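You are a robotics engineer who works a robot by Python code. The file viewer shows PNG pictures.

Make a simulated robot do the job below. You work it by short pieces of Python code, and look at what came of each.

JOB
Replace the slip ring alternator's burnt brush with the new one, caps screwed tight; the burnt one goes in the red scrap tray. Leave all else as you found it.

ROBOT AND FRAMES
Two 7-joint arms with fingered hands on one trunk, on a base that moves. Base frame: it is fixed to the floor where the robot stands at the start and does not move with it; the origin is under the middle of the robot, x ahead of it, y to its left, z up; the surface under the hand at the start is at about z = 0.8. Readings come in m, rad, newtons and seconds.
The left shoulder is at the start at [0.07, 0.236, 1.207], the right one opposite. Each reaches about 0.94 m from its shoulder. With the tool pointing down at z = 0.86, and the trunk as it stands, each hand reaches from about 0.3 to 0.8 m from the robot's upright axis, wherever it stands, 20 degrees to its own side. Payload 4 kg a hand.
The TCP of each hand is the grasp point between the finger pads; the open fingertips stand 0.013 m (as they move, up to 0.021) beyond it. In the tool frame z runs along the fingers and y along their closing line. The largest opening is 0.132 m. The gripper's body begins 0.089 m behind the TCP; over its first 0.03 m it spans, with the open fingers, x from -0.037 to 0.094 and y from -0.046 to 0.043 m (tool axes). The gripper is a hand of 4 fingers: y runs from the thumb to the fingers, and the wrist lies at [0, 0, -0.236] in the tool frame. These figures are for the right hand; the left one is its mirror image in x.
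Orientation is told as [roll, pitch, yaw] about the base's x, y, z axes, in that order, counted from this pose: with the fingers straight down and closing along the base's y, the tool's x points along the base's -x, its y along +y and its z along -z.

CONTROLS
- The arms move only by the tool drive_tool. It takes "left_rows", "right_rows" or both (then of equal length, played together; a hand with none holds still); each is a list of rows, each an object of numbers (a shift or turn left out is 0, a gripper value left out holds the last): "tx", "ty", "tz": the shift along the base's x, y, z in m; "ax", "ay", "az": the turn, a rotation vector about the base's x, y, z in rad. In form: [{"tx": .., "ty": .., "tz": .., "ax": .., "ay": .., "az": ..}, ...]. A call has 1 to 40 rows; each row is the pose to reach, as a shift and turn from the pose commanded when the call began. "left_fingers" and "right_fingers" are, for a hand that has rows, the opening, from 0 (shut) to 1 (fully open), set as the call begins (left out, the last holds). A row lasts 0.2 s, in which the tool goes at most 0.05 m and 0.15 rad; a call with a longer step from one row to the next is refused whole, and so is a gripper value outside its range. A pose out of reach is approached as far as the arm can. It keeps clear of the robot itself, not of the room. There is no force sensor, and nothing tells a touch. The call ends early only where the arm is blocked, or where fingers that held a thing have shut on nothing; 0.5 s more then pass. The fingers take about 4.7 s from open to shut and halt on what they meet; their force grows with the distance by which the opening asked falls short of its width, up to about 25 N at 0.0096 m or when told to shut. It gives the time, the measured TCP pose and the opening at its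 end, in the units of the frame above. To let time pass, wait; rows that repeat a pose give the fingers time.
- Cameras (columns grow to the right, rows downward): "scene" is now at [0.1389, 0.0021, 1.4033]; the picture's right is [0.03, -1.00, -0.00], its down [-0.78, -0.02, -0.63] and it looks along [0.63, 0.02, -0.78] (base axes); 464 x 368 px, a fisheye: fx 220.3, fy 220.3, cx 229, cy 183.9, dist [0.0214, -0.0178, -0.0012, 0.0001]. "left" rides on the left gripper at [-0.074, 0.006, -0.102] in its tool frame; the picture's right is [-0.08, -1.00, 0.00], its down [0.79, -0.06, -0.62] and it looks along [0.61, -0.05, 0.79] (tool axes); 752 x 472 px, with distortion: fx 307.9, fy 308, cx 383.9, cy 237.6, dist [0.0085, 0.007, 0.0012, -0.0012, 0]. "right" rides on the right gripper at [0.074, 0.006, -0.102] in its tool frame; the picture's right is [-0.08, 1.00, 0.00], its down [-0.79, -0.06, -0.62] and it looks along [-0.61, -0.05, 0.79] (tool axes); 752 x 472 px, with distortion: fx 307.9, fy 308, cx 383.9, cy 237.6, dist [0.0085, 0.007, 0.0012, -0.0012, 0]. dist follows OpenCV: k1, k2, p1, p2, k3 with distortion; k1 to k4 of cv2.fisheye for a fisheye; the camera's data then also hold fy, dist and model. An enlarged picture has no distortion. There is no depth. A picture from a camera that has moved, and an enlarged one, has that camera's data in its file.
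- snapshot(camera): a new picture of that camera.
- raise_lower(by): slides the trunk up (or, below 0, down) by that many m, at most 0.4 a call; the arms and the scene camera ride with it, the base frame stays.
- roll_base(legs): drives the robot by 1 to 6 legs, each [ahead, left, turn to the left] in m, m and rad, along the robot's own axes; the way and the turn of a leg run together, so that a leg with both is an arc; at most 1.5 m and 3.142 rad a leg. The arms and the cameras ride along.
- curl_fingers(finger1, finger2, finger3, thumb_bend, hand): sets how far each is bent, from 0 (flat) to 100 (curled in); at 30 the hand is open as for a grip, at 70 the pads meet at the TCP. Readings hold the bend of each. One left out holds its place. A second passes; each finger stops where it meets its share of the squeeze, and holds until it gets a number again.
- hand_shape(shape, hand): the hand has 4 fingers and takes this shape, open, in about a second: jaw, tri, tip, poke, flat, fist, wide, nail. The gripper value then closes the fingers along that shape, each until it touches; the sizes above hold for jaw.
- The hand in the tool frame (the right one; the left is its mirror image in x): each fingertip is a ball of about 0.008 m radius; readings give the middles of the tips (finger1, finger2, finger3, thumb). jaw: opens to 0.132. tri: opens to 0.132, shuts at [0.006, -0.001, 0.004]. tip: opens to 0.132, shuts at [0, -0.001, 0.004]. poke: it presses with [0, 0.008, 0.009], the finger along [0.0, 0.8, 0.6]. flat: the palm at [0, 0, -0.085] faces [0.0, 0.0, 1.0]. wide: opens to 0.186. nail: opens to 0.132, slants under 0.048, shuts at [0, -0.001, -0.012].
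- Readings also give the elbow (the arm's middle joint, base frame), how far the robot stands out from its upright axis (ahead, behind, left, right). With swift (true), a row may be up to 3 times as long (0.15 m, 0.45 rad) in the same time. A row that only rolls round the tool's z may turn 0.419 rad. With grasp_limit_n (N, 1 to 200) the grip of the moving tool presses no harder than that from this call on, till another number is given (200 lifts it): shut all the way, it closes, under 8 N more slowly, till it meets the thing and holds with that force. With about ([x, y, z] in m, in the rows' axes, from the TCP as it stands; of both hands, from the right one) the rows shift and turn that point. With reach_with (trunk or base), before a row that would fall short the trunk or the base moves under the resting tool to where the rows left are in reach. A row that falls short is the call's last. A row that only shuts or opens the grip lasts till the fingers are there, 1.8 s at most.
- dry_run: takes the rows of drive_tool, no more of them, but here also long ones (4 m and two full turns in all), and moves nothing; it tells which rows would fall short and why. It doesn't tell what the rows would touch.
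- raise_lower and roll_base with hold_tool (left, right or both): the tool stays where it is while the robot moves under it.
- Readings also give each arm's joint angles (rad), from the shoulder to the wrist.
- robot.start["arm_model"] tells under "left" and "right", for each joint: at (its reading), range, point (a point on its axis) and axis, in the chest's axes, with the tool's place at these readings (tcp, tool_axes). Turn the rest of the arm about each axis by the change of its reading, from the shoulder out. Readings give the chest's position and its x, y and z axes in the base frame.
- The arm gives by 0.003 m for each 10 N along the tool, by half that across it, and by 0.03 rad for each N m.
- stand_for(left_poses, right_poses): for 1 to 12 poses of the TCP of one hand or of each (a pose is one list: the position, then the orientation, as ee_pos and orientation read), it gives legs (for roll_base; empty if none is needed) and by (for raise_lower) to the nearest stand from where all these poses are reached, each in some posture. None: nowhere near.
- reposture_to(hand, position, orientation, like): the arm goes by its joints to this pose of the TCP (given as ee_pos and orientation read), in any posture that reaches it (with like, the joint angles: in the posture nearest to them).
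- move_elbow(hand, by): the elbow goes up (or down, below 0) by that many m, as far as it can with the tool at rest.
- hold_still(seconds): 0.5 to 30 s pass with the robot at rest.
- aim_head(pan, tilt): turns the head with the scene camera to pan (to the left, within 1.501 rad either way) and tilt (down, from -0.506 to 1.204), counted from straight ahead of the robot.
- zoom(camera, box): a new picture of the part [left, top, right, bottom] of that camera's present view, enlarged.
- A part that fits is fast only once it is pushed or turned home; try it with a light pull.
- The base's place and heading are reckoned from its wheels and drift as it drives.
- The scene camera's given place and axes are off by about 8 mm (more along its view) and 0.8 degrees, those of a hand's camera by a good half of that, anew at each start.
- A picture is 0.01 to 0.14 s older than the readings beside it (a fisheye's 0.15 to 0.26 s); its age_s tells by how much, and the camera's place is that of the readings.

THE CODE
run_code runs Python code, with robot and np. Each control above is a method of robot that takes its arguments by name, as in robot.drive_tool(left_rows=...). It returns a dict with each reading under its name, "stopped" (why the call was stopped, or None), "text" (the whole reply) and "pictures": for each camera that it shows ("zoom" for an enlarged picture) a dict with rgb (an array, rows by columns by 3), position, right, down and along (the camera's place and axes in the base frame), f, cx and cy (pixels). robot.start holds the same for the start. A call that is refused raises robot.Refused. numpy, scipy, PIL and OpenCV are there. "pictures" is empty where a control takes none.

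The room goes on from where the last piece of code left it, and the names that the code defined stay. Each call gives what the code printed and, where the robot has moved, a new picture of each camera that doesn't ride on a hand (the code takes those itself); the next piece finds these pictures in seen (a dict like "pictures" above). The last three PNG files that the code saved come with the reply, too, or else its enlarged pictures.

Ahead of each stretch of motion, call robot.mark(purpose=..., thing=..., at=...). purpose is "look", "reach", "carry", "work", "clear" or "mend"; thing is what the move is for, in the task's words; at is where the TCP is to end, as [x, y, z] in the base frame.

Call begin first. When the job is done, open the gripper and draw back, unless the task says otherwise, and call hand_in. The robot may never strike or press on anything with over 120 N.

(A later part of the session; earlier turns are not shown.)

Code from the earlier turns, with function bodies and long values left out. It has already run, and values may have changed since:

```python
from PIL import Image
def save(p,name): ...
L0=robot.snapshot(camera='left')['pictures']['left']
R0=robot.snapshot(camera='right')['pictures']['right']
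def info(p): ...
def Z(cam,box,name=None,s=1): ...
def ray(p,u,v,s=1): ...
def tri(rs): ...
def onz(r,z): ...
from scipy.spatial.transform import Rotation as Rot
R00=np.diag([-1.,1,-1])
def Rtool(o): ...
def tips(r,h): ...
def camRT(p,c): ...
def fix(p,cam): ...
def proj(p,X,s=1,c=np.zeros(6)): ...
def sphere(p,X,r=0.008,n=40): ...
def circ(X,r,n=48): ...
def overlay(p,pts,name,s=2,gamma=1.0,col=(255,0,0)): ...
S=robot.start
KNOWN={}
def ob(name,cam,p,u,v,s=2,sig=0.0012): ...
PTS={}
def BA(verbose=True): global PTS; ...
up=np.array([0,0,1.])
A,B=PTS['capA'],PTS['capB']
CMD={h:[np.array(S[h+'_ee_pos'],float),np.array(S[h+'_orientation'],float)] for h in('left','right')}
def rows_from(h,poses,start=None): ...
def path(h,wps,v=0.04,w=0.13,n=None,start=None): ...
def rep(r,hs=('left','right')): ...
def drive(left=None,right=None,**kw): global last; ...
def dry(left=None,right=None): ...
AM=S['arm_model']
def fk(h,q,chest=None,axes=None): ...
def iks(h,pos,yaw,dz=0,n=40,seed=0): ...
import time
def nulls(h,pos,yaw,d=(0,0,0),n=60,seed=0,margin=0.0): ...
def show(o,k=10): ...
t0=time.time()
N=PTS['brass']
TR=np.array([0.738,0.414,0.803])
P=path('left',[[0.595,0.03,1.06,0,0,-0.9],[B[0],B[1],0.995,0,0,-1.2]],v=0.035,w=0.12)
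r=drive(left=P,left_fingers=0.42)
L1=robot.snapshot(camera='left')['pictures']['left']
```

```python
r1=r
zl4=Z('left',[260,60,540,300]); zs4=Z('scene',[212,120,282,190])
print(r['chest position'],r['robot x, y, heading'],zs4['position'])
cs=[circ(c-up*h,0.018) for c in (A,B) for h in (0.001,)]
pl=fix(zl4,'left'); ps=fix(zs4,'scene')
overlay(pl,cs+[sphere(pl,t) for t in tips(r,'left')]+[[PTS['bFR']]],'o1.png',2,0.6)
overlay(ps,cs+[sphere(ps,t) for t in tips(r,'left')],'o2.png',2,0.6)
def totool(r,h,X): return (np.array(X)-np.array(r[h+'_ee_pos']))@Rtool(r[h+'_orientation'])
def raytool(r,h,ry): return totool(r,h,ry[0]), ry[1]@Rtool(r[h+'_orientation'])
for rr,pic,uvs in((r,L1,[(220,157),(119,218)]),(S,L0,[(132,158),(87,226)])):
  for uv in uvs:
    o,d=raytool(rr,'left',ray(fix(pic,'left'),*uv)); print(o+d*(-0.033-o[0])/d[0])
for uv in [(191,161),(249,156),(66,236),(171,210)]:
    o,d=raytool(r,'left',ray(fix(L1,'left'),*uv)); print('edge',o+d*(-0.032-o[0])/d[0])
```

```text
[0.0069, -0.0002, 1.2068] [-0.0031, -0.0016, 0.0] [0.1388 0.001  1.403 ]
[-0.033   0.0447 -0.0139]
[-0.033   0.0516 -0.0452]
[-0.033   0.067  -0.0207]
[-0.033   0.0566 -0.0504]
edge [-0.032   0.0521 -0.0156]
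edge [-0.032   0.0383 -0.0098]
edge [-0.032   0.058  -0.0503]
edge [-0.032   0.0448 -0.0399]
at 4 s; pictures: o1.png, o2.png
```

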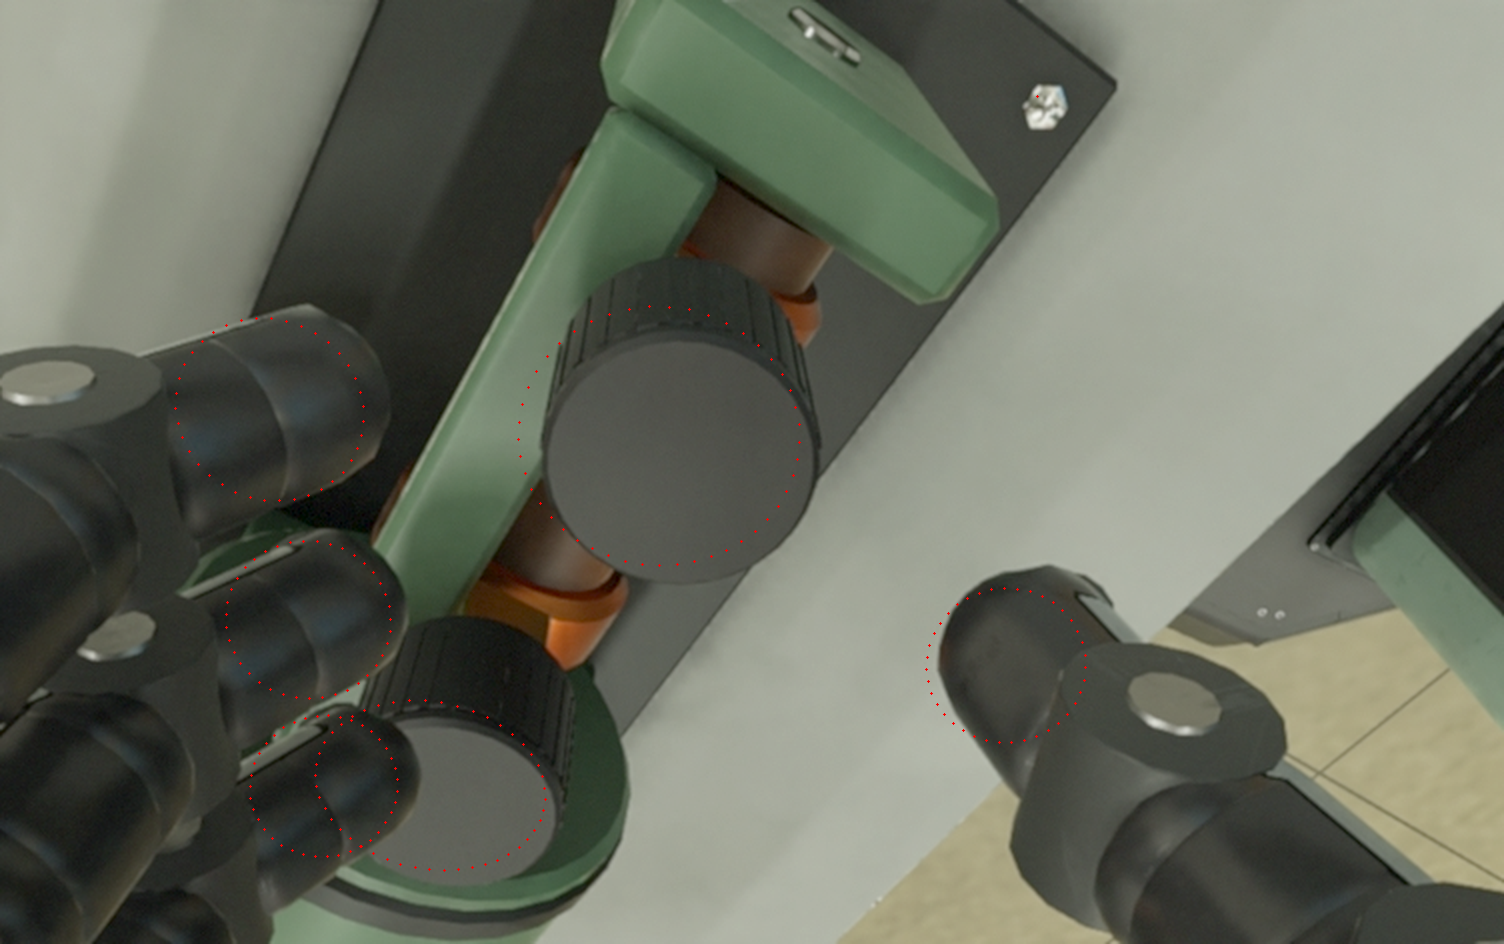

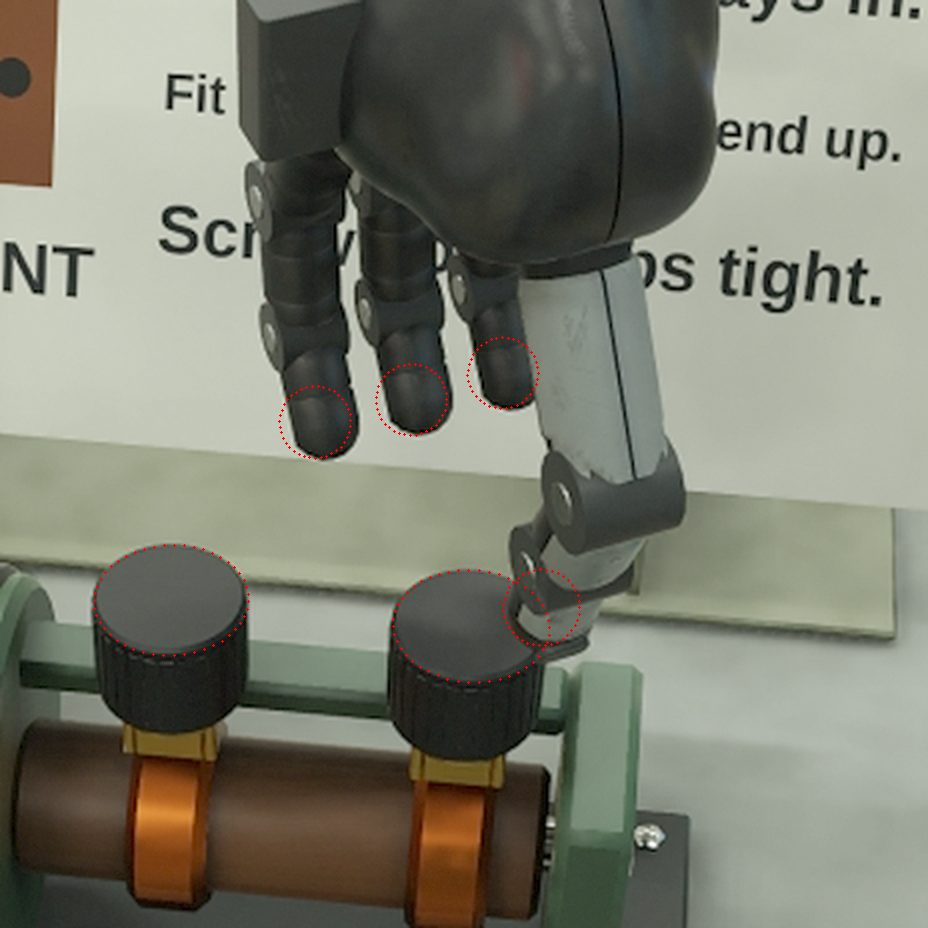

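```python
sn=robot.snapshot(camera='left'); print(sn.keys()); print(sn['text'])
for rr,p in((S,L0),(r1,L1),(r1,zl4),(r1,sn['pictures']['left'])):
    print(totool(rr,'left',p['position']), np.array([p['right'],p['down'],p['along']])@Rtool(rr['left_orientation']))
print(r1['text'])
Rr=robot.snapshot(camera='right')['pictures']['right']; print(R0['position'],Rr['position'],totool(S,'right',R0['position']),totool(r1,'right',Rr['position']))
```

```text
dict_keys(['stopped', 'text', 'taken', 'pictures'])
taken
[-0.0729  0.0072 -0.103 ] [[-0.0776 -0.9969  0.0008]
 [ 0.7873 -0.0619 -0.6135]
 [ 0.6116 -0.0469  0.7896]]
[-0.0737  0.005  -0.1014] [[-0.0767 -0.997   0.001 ]
 [ 0.7847 -0.061  -0.6168]
 [ 0.6151 -0.0465  0.7871]]
[-0.0737  0.005  -0.1014] [[-0.0767 -0.997   0.001 ]
 [ 0.7847 -0.061  -0.6168]
 [ 0.6151 -0.0465  0.7871]]
[-0.0737  0.005  -0.1014] [[-0.0767 -0.997   0.001 ]
 [ 0.7847 -0.061  -0.6168]
 [ 0.6151 -0.0465  0.7871]]
time: 3.6
left_ee_pos: [0.578, -0.0395, 0.9953]
left_orientation: [-0.002, -0.005, -1.195]
left_gripper_width: 0.055
left_shape: jaw
left_bend: [53.0, 53.0, 53.0, 53.0]
left_fingertips: [[-0.0228, 0.035, 0.0048], [0.0001, 0.0344, 0.005], [0.0231, 0.0355, 0.0052], [0.0002, -0.0372, 0.0042]]
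left_joint angles: [2.189, -0.119, -2.274, 1.332, -0.925, 0.764, -2.847]
left_elbow: [0.3643, 0.1693, 1.3888]
right_ee_pos: [0.6155, -0.3107, 1.1627]
right_orientation: [0.0, 0.001, 0.0]
right_gripper_width: 0.1317
right_shape: jaw
right_bend: [30.0, 30.0, 30.0, 30.0]
right_fingertips: [[0.023, 0.0742, 0.0053], [-0.0006, 0.0739, 0.0052], [-0.0228, 0.0745, 0.0054], [0.0001, -0.075, 0.0039]]
right_joint angles: [2.367, -0.138, 2.337, 1.115, 1.463, 0.955, 2.433]
right_elbow: [0.3282, -0.2126, 1.4392]
left joints allow a turn about the tool's z of: [0.349, -6.109]
trunk travel left (down, up): [-0.686, 0.254]
robot x, y, heading: [-0.0031, -0.0016, 0.0]
stands out: [0.67, 0.288, 0.298, 0.426]
chest position: [0.0069, -0.0002, 1.2068]
chest axes: [[1.0, 0.0, -0.0042], [0.0, 1.0, 0.0009], [0.0042, -0.0009, 1.0]]
head pan, tilt: [0.028, 0.89]
[ 0.5411 -0.3039  1.2653] [ 0.5413 -0.3048  1.266 ] [ 0.0748  0.0055 -0.1026] [ 0.0743  0.0059 -0.1032]
at 4 s; pictures: none, as the robot has not moved
```

```python
uvB=proj(pl,B,2)[0]+[20.5,21.5]; uvA=proj(pl,A,2)[0]+[17,14]
ob('capB','left',zl4,*uvB,2,0.002); ob('capA','left',zl4,*uvA,2,0.003); ob('bFR','left',zl4,1045,107)
ob('capB','scene',zs4,466,622,2,0.002); ob('capA','scene',zs4,170,596,2,0.002); ob('bBR','scene',zs4,649,836); ob('sb','scene',zs4,893,633); ob('d5','scene',zs4,877,304); ob('d4','scene',zs4,897,166)
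for i,sh in enumerate([(3,0),(5,0),(4,2)]):
    KNOWN[f'l1_{i}']=tips(r1,'left')[i]+[-0.001,0,-0.0006]; ob(f'l1_{i}','scene',zs4,*(proj(ps,tips(r1,'left')[i],2)[0]+sh),2,0.002)
zl5=Z('left',[440,0,680,150],'zl5.png',2)
zl6=Z('left',[0,0,320,320],'zl6.png',2)
zs6=Z('scene',[168,115,238,185],'zs6.png',2)
BA(['capA','capB','bFR','brass'])
```

```text
scene [-0.0004  0.0012 -0.0186  0.0117 -0.0045  0.0128] +- [0.0021 0.0023 0.0012 0.0039 0.003  0.0021]
left [ 0.0033 -0.0016  0.0046 -0.0005 -0.0031  0.0094] +- [0.0008 0.0007 0.0009 0.0034 0.0025 0.0027]
right [ 0.0054  0.0008  0.0086  0.0082  0.0002 -0.0019] +- [0.0009 0.0008 0.0009 0.0036 0.0037 0.0027]
capA [0.5842 0.0287 0.9517] [0.0008 0.0007 0.0009] [0.2, 0.7, 0.5, 0.2]
capB [ 0.576  -0.0405  0.9519] [0.0007 0.0006 0.0009] [0.1, 1.2, 0.5, 0.8]
bFR [ 0.5124 -0.0862  0.8148] [0.0009 0.0007 0.0015] [0.3, 0.8, 0.4]
brass [ 0.4878 -0.1959  0.859 ] [0.0011 0.0011 0.0018] [0.0, 0.0]
at 4 s; pictures: zl5.png, zl6.png, zs6.png
```

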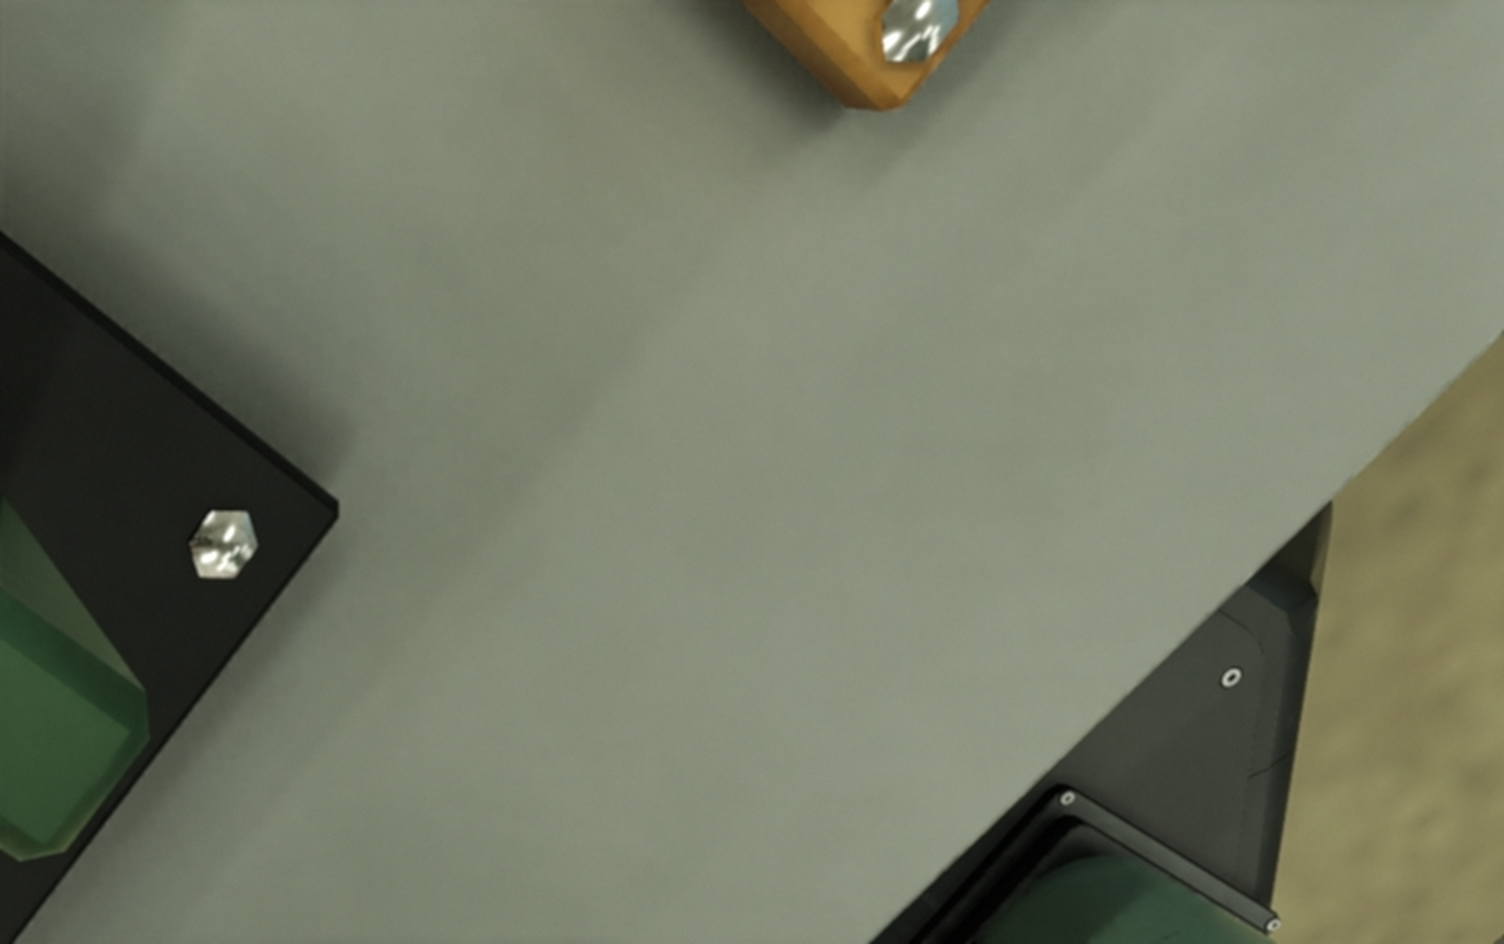

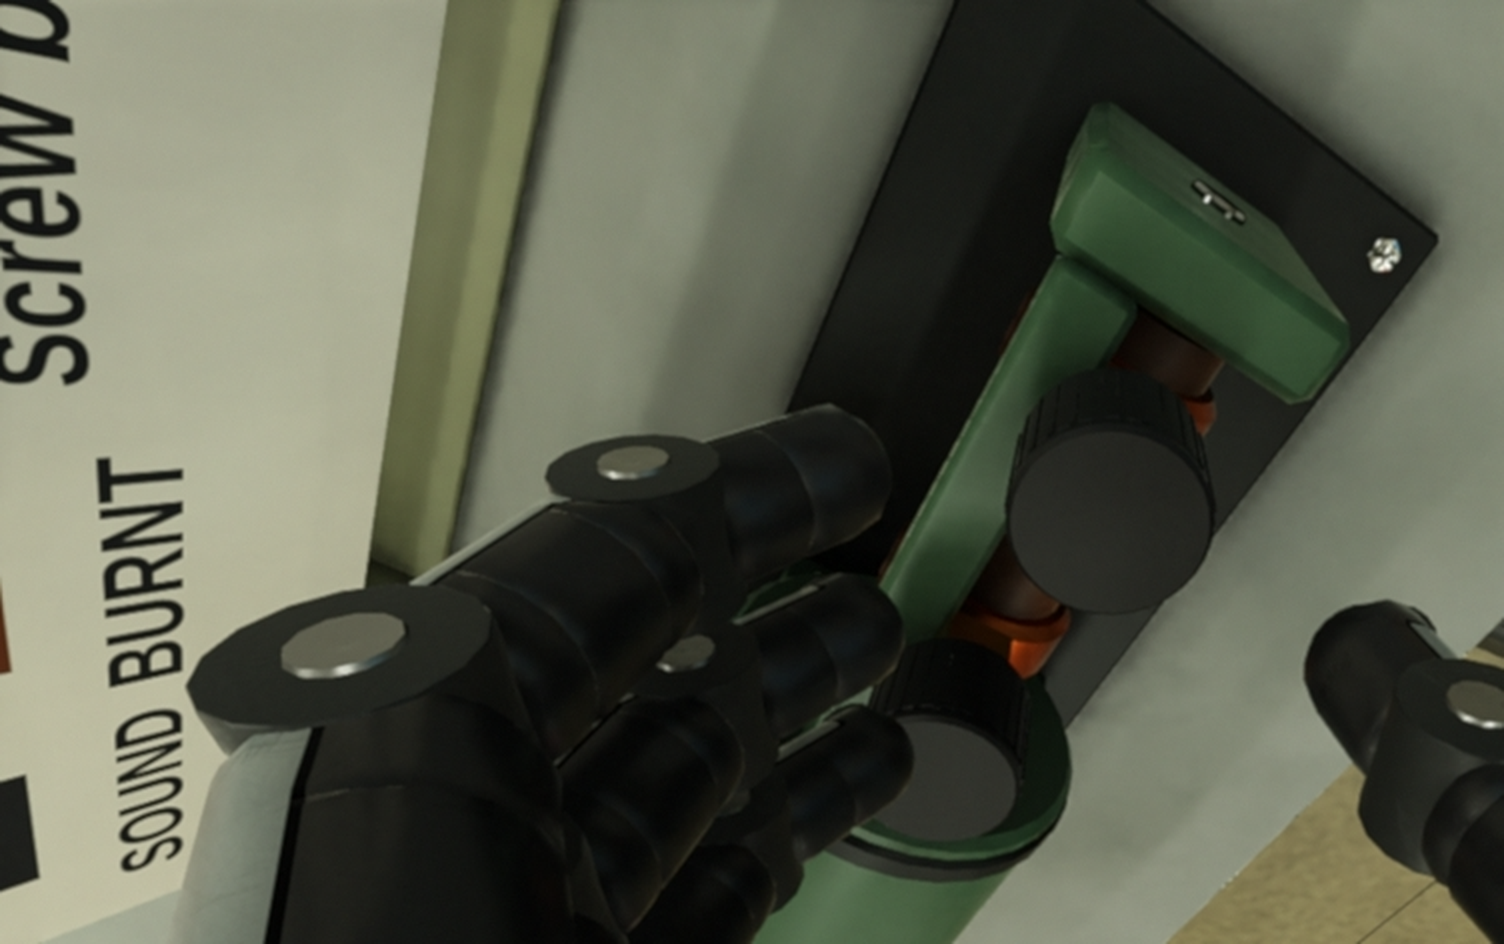

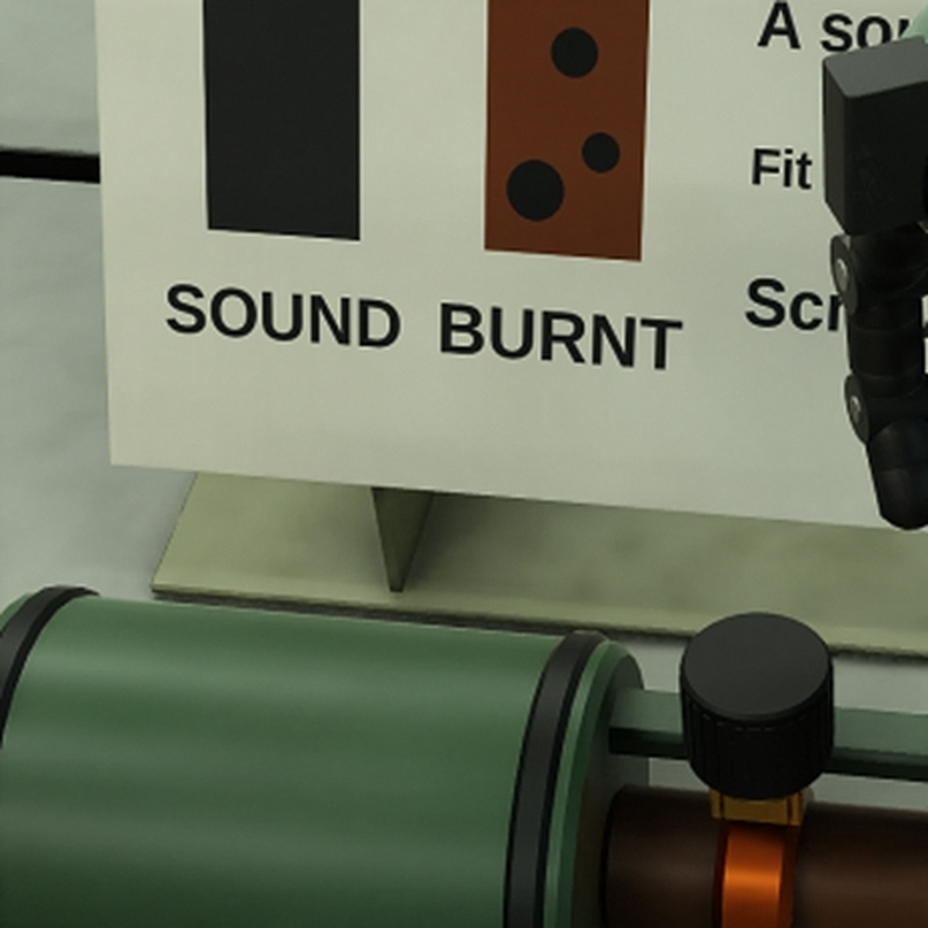

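```python
ob('nFL','left',zl5,919,25)
for n,a,b in [('T1',(96,459),(683,321)),('T2',(183,469),(665,369)),('br',(11,671),(641,261)),('kr',(25,775),(360,241)),('kl',(38,877),(208,229))]:
    ob(n,'left',zl6,*a); ob(n,'scene',zs6,*b)
BA(['capA','capB','bFR','brass','nFL','T1','kl'])
A,B=PTS['capA'].copy(),PTS['capB'].copy()
COFF={'left':np.array([-0.0737,0.006,-0.1023]),'right':np.array([0.0737,0.006,-0.1023])}
CAX={'left':np.array([[-0.0771,-0.997,0.0005],[0.7860,-0.0611,-0.6152],[0.6133,-0.047,0.7884]]),'right':np.array([[-0.0771,0.997,0.0],[-0.7860,-0.0611,-0.6152],[-0.6133,-0.047,0.7884]])}
def tcp_from(h,p):
    M=np.c_[p['right'],p['down'],p['along']]@CAX[h]; U,_,Vt=np.linalg.svd(M); R=U@Vt
    return np.array(p['position'])-R@COFF[h], Rot.from_matrix(R@R00).as_euler('xyz')
def snap(h,name=None):
    p=robot.snapshot(camera=h)['pictures'][h]
    if name: save(p,name)
    print('tcp by cam',*tcp_from(h,p)); return p
print(tcp_from('left',L0),tcp_from('left',L1),tcp_from('right',R0))
CMD['left'][0]=CMD['left'][0]+np.array([-0.001,0.0015,0.0])
assert np.linalg.norm(B[:2]-[0.576,-0.0405])<0.0015
robot.mark(purpose='reach',thing='right brush cap',at=[float(B[0]),float(B[1]),0.945])
r=drive(left=path('left',[[B[0],B[1],0.945,0,0,-1.2]],v=0.02))
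p=snap('left')
e=tcp_from('left',p)[0]-[B[0],B[1],0.945]; print(e)
if np.linalg.norm(e)<0.002:
    r=drive(left=[np.r_[tuple(CMD['left'])]],left_fingers=0.0)
p=snap('left','L2.png'); zs=Z('scene',[212,130,282,200],'s.png',2)
```

```text
scene [-0.0008  0.0015 -0.0184  0.0123 -0.0041  0.0132] +- [0.0021 0.0019 0.0011 0.0033 0.0029 0.0021]
left [ 0.0032 -0.0016  0.0048  0.0004 -0.0028  0.0095] +- [0.0008 0.0007 0.0007 0.003  0.0021 0.0027]
right [ 0.0055  0.0008  0.0086  0.0078  0.0001 -0.0017] +- [0.0009 0.0008 0.0009 0.0033 0.0035 0.0027]
capA [0.5843 0.0286 0.9516] [0.0007 0.0007 0.0009] [0.2, 0.7, 0.6, 0.3]
capB [ 0.5761 -0.0405  0.9517] [0.0007 0.0006 0.0009] [0.1, 1.2, 0.5, 0.9]
bFR [ 0.5125 -0.0863  0.8147] [0.0009 0.0007 0.0013] [0.0, 0.6, 0.2]
brass [ 0.488  -0.1958  0.8589] [0.0011 0.0011 0.0017] [0.0, 0.0]
nFL [ 0.4731 -0.1653  0.8154] [0.0009 0.0009 0.0016] [0.5, 0.6, 0.4]
T1 [0.7679 0.0575 0.9066] [0.0018 0.0013 0.0018] [0.2, 0.7]
kl [0.7933 0.1982 0.9202] [0.0018 0.0017 0.0016] [0.1, 0.2]
(array([0.6352, 0.2196, 1.1621]), array([-0.0005,  0.0029, -0.0005])) (array([ 0.577 , -0.0397,  0.9946]), array([-0.0017, -0.0028, -1.1954])) (array([ 0.615 , -0.31  ,  1.1631]), array([-0.0007, -0.0018, -0.0001]))
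t 5.0 stopped None
left [0.5747, -0.0408, 0.9452] [-0.002, -0.004, -1.195] w 0.055 cmd [ 0.5761 -0.0405  0.945 ] [ 0.   0.  -1.2]
  q [2.105, -0.124, -2.288, 1.351, -0.887, 0.674, -2.815] tips [[-0.0228, 0.035, 0.0048], [0.0001, 0.0344, 0.005], [0.0231, 0.0355, 0.0052], [0.0002, -0.0372, 0.0042]] bend [53.0, 53.0, 53.0, 53.0]
tcp by cam [ 0.5742 -0.04    0.9456] [-0.0017 -0.0018 -1.1943]
[-0.0018  0.0005  0.0006]
t 8.5 stopped None
left [0.5759, -0.041, 0.9445] [-0.002, -0.004, -1.204] w 0.0199 cmd [ 0.5761 -0.0405  0.945 ] [ 0.   0.  -1.2]
  q [2.107, -0.124, -2.29, 1.353, -0.883, 0.674, -2.822] tips [[-0.0234, 0.0069, 0.0053], [-0.0001, 0.0256, 0.0048], [0.0237, 0.0078, 0.0051], [0.0002, -0.0221, 0.0032]] bend [71.0, 59.0, 70.0, 62.0]
tcp by cam [ 0.5728 -0.0402  0.9454] [-0.002  -0.0009 -1.204 ]
at 9 s; pictures: scene, L2.png, s.png
```

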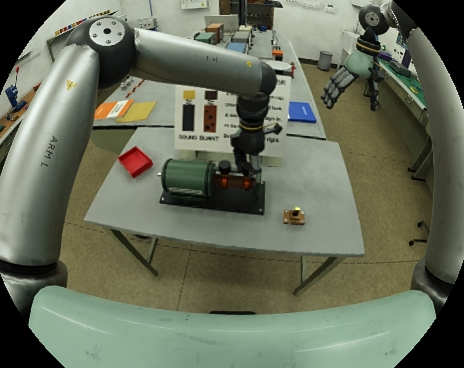

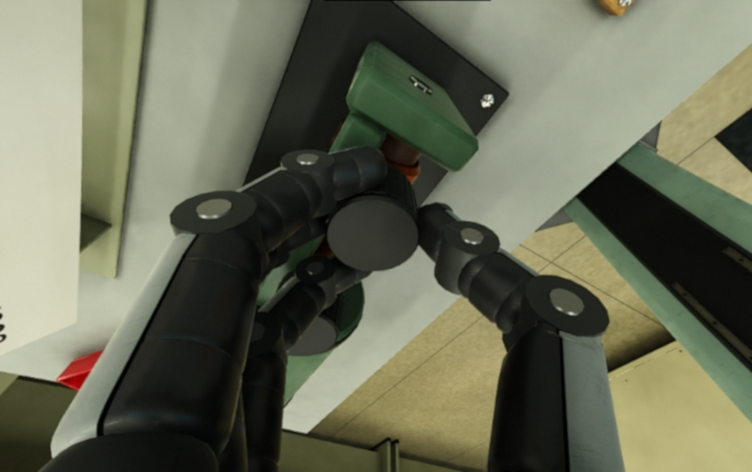

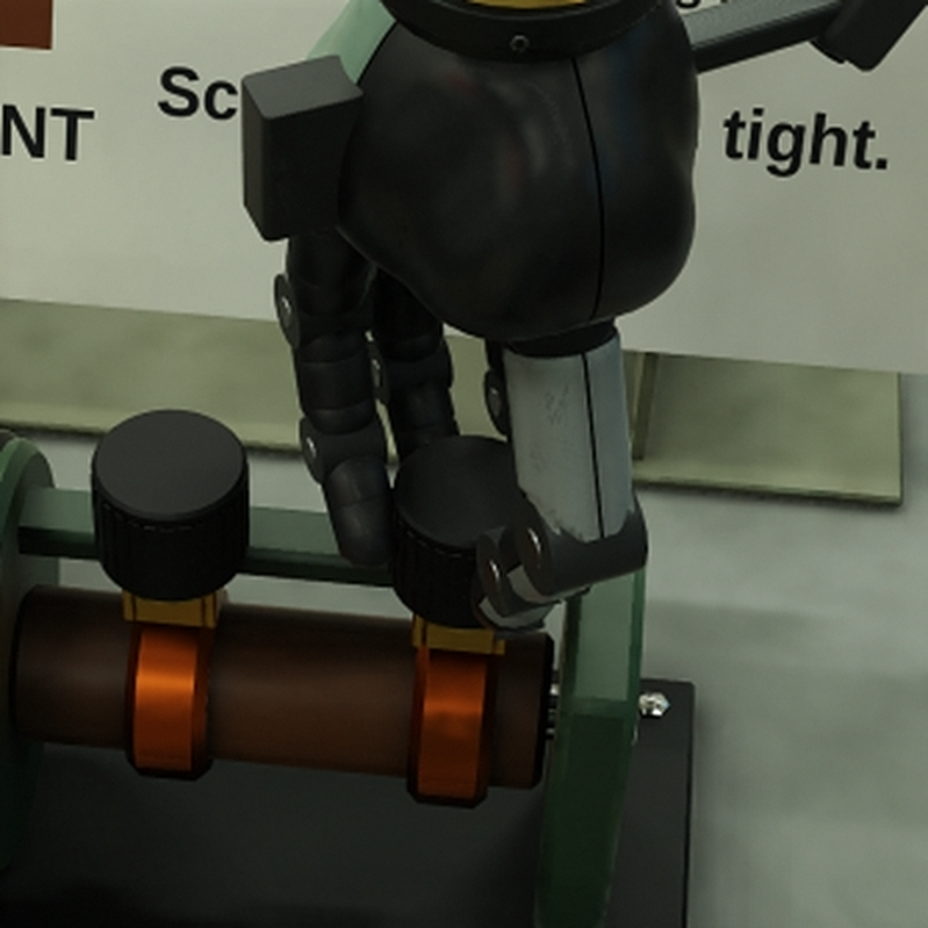

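```python
g0=Z('left',[300,140,460,290]); s0=Z('scene',[228,150,268,190]); rr0=Z('right',[640,0,752,70])
def screw(h,C,y0,y1,z0,z1,off=(0,0),w=0.145):
    n=1
    pr=lambda n: np.minimum(1,np.minimum((np.arange(n)+1)/2,(n-np.arange(n))/2))
    while pr(n).sum()*w<abs(y1-y0): n+=1
    u=np.cumsum(pr(n)); u/=u[-1]; out=[]
    for k in u:
        y=y0+(y1-y0)*k; d=Rtool([0,0,y])@np.r_[off,0]
        out.append([C[0]-d[0],C[1]-d[1],z0+(z1-z0)*k,0,0,y])
    return np.array(out)
CB=np.array([B[0]+0.0015,B[1]+0.0003])
robot.mark(purpose='work',thing='right brush cap',at=[float(B[0]),float(B[1]),0.948])
r=drive(left=screw('left',CB,-1.2,0.9,0.945,0.946,off=(0,0.0015)))
p=snap('left'); g1=Z('left',[300,140,460,290]); s1=Z('scene',[228,150,268,190]); rr1=Z('right',[640,0,752,70])
def side(ps,name,gamma=0.55,s=1):
    ims=[overlay(p,[],None,s,gamma) for p in ps]; im=Image.new('RGB',(sum(i.width for i in ims),max(i.height for i in ims))); x=0
    for i in ims: im.paste(i,(x,0)); x+=i.width
    im.save(name)
side([g0,g1],'o1.png'); side([s0,s1],'o2.png',s=2); side([rr0,rr1],'o3.png')
```

```text
t 12.1 stopped None
left [0.5796, -0.0419, 0.9461] [0.004, -0.007, 0.906] w 0.0186 cmd [ 0.5787 -0.0412  0.946 ] [0.  0.  0.9]
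  q [1.95, -0.075, -2.039, 1.232, -1.23, 0.51, -0.932] tips [[-0.0221, 0.0062, 0.0043], [-0.0001, 0.0256, 0.0048], [0.0231, 0.005, 0.0049], [-0.0005, -0.0208, 0.0029]] bend [71.0, 59.0, 71.0, 62.0]
tcp by cam [ 0.5786 -0.0413  0.9446] [ 0.0039 -0.0072  0.9034]
at 12 s; pictures: scene, o1.png, o2.png, o3.png
```

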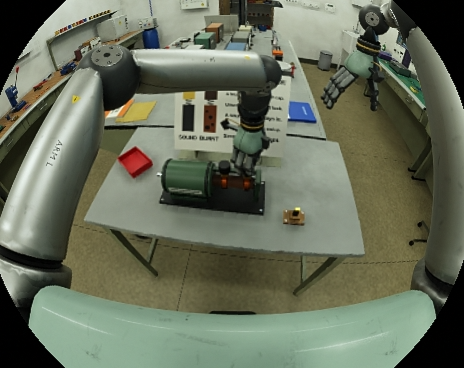

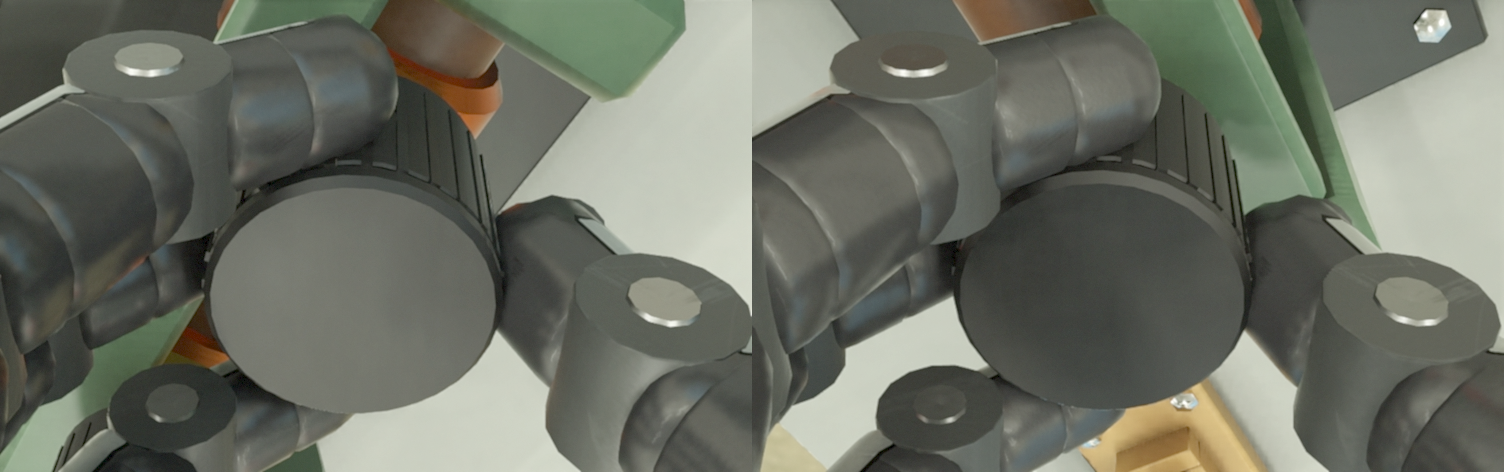

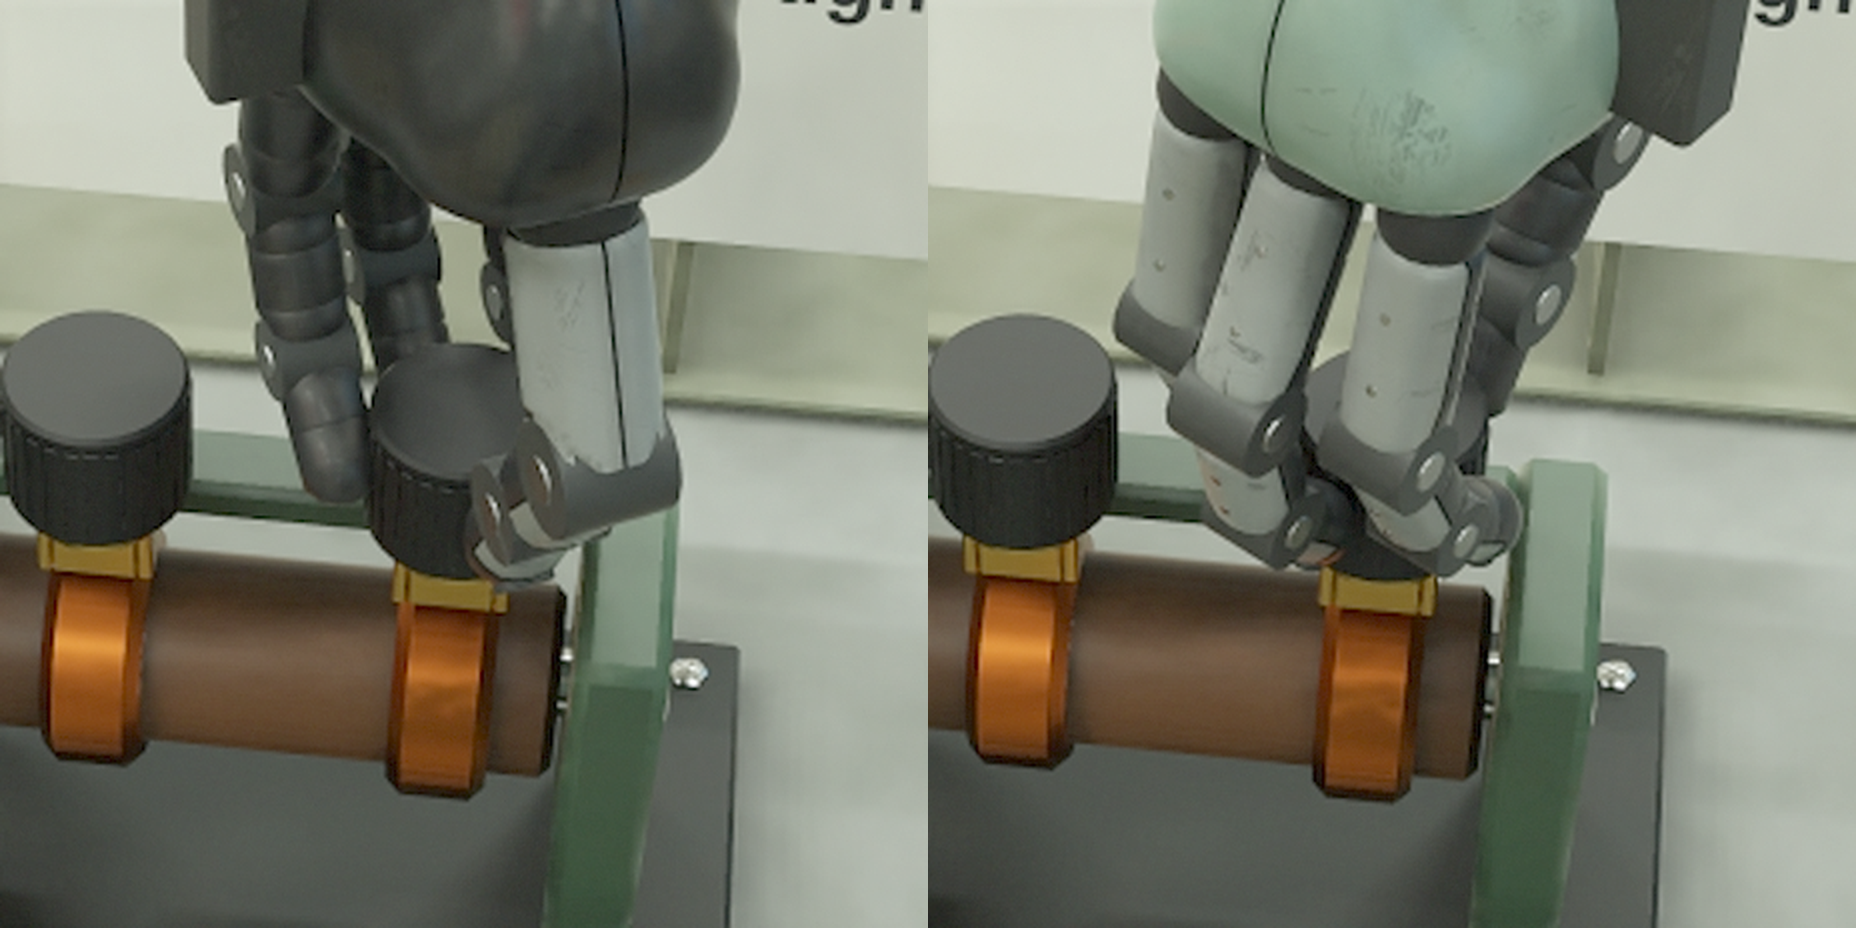

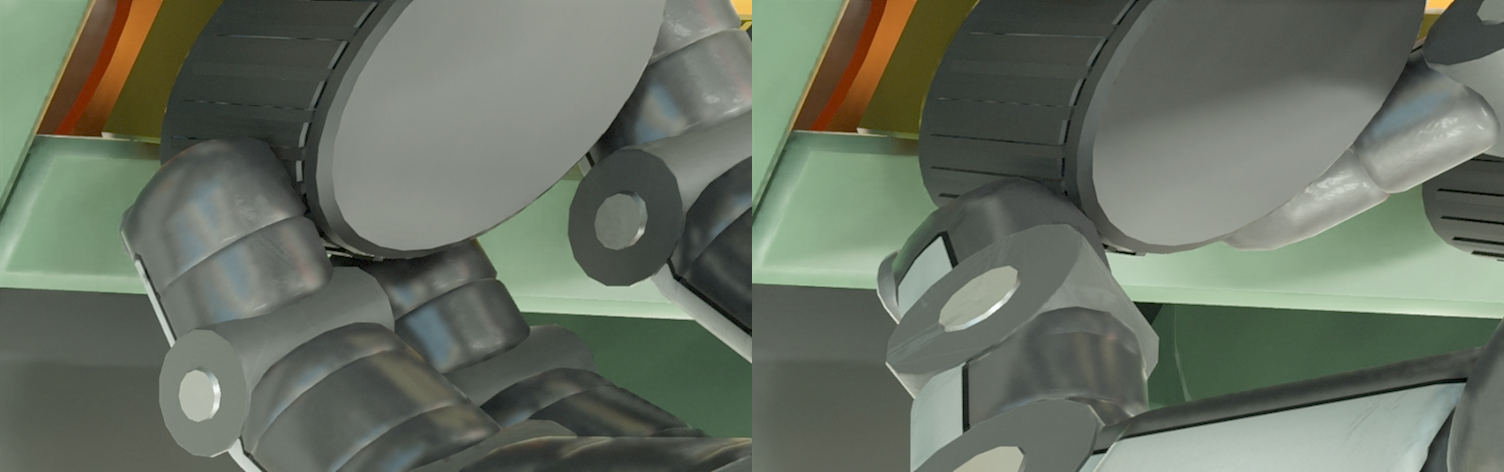

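```python
pr=fix(rr0,'right'); print('px per mm z',(proj(pr,B+up*0.001)-proj(pr,B)))
def allow(r): print([l for l in r['text'].split('\n') if 'allow' in l])
allow(r)
L3=p
r=drive(left=screw('left',CB-[0.0005,0],0.9,4.2,0.946,0.9495,off=(0,0.0015))); allow(r)
p=snap('left'); L4=p; g2=Z('left',[300,140,460,290]); s2=Z('scene',[228,150,268,190]); rr2=Z('right',[640,0,752,70])
side([g1,g2],'o1.png'); side([s0,s2],'o2.png',s=2); side([rr0,rr2],'o3.png')
```

```text
px per mm z [[6.8719 0.2811]]
["left joints allow a turn about the tool's z of: [2.443, -4.014]"]
t 17.2 stopped None
left [0.5754, -0.0392, 0.9464] [-0.004, -0.004, -2.075] w 0.0178 cmd [ 0.5757 -0.0395  0.9495] [0.  0.  4.2]
  q [1.946, -0.049, -2.016, 1.26, -1.239, 0.496, 2.375] tips [[-0.0221, 0.0062, 0.0043], [-0.0001, 0.0256, 0.0048], [0.0231, 0.005, 0.0049], [-0.0005, -0.0208, 0.0029]] bend [71.0, 59.0, 71.0, 62.0]
["left joints allow a turn about the tool's z of: [5.76, -0.698]"]
tcp by cam [ 0.5744 -0.0377  0.9468] [-0.0046 -0.0018 -2.0775]
at 17 s; pictures: scene, o1.png, o2.png, o3.png
```

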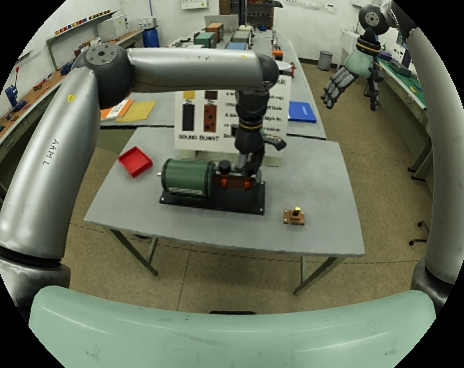

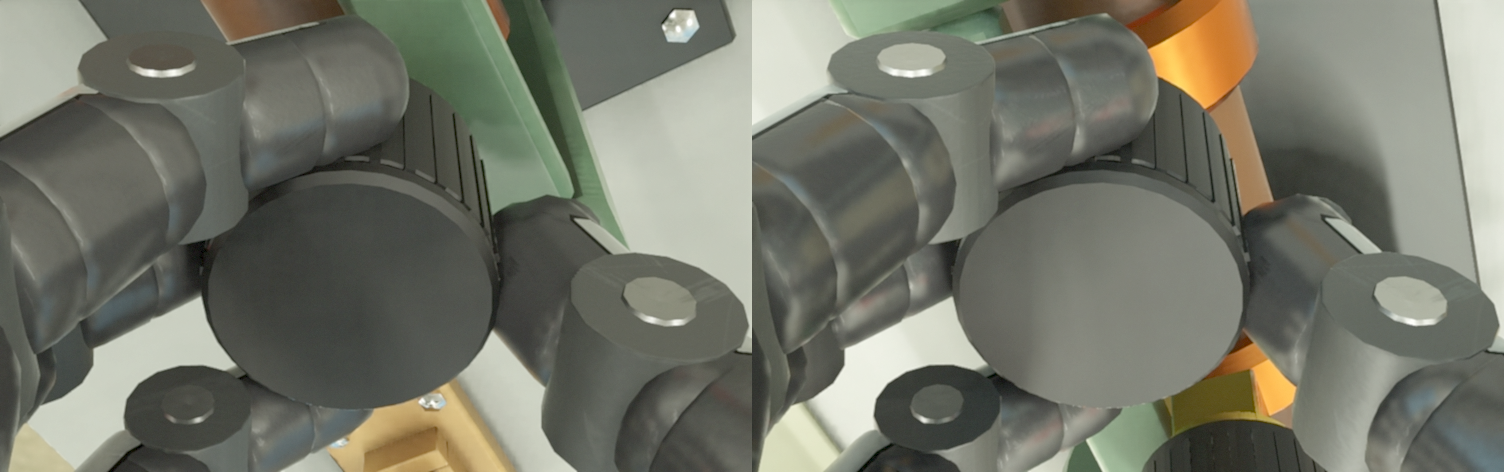

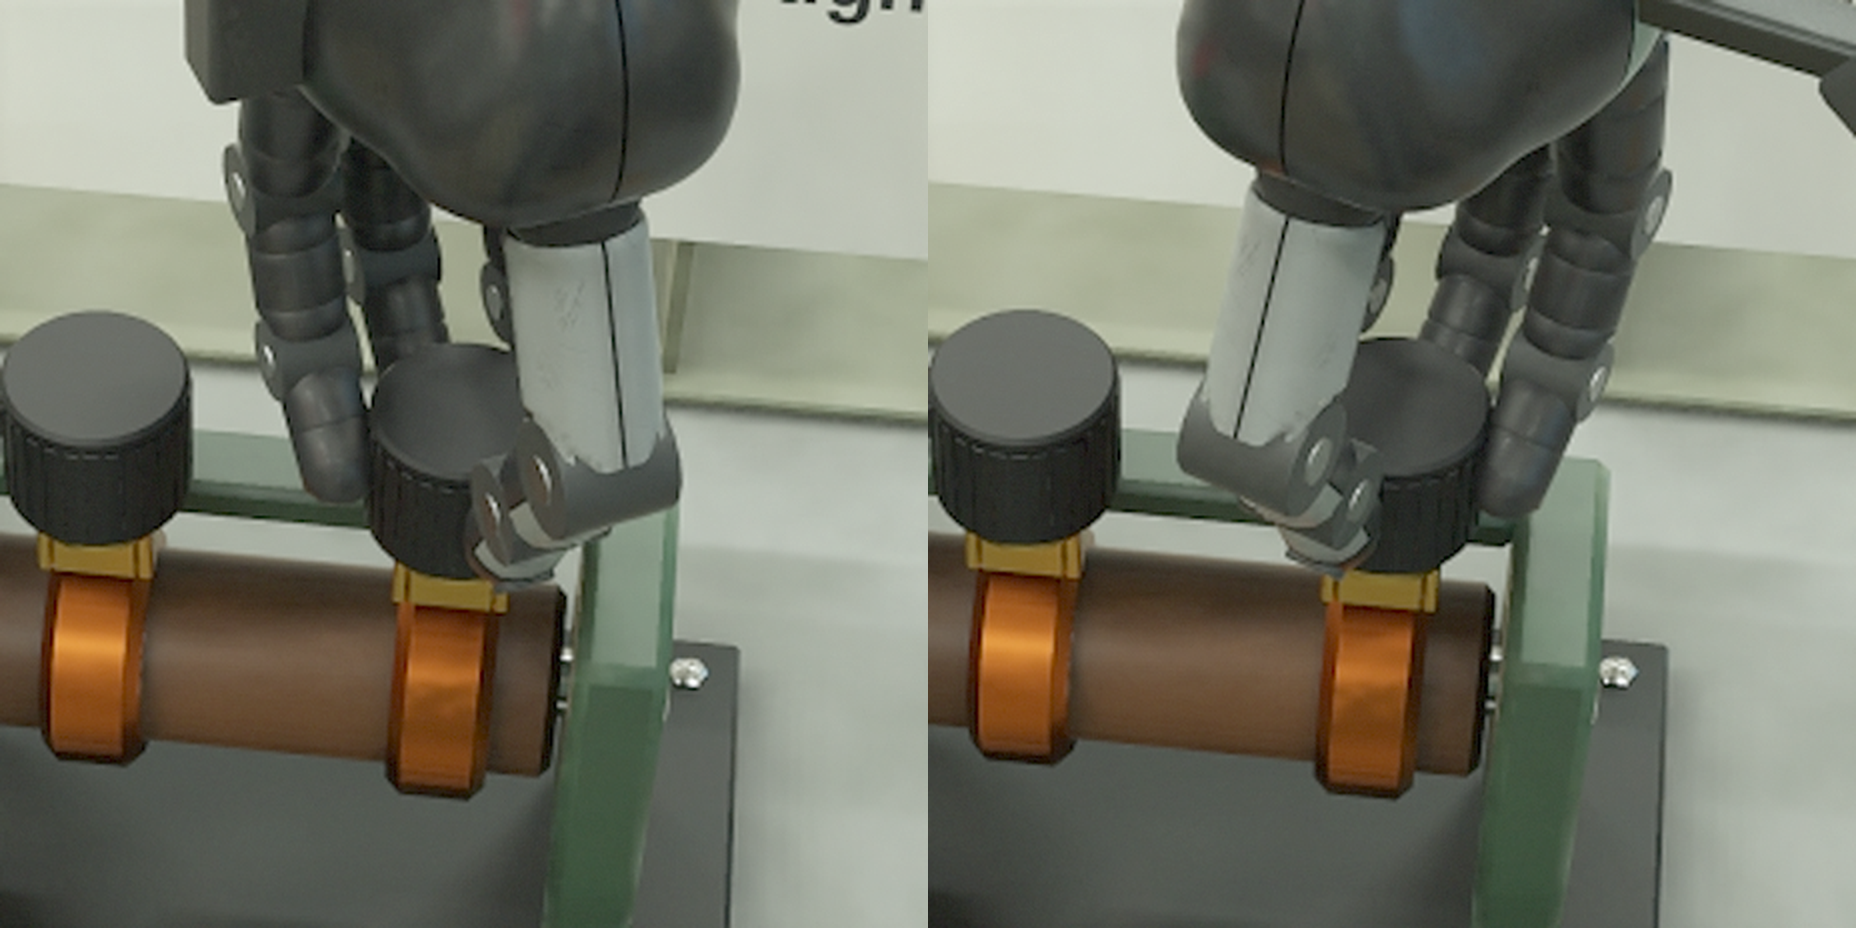

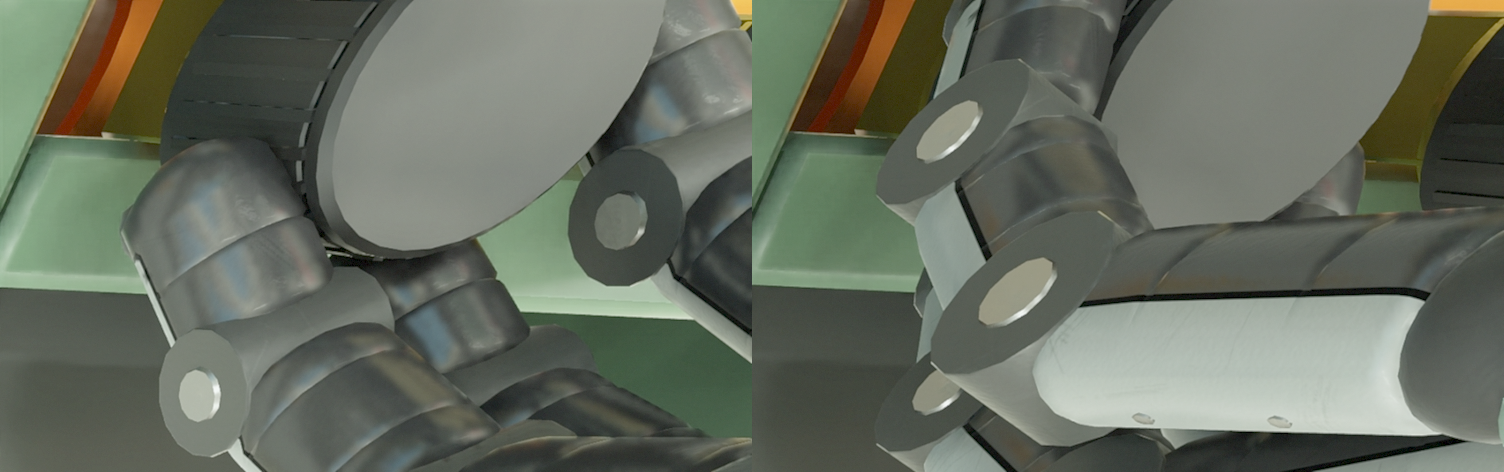

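```python
r=drive(left=screw('left',CB-[0.0005,0],4.2,4.8,0.9495,0.949,off=(0,0.0015))); allow(r)
p=snap('left'); g3=Z('left',[300,140,460,290]); s3=Z('scene',[228,150,268,190]); rr3=Z('right',[640,0,752,70])
side([g0,g3],'o1.png'); side([s0,s3],'o2.png',s=2); side([rr0,rr3],'o3.png')
```

```text
t 18.8 stopped None
left [0.575, -0.0408, 0.9461] [0.005, -0.002, -1.476] w 0.0177 cmd [ 0.5756 -0.0404  0.949 ] [0.  0.  4.8]
  q [1.918, -0.04, -1.967, 1.255, -1.285, 0.449, 2.958] tips [[-0.0221, 0.0062, 0.0043], [-0.0001, 0.0256, 0.0048], [0.0224, 0.006, 0.0063], [-0.0005, -0.0208, 0.0029]] bend [71.0, 59.0, 71.0, 62.0]
["left joints allow a turn about the tool's z of: [6.283, -0.175]"]
tcp by cam [ 0.5741 -0.0385  0.9473] [ 0.0028  0.0025 -1.4747]
at 19 s; pictures: scene, o1.png, o2.png, o3.png
```

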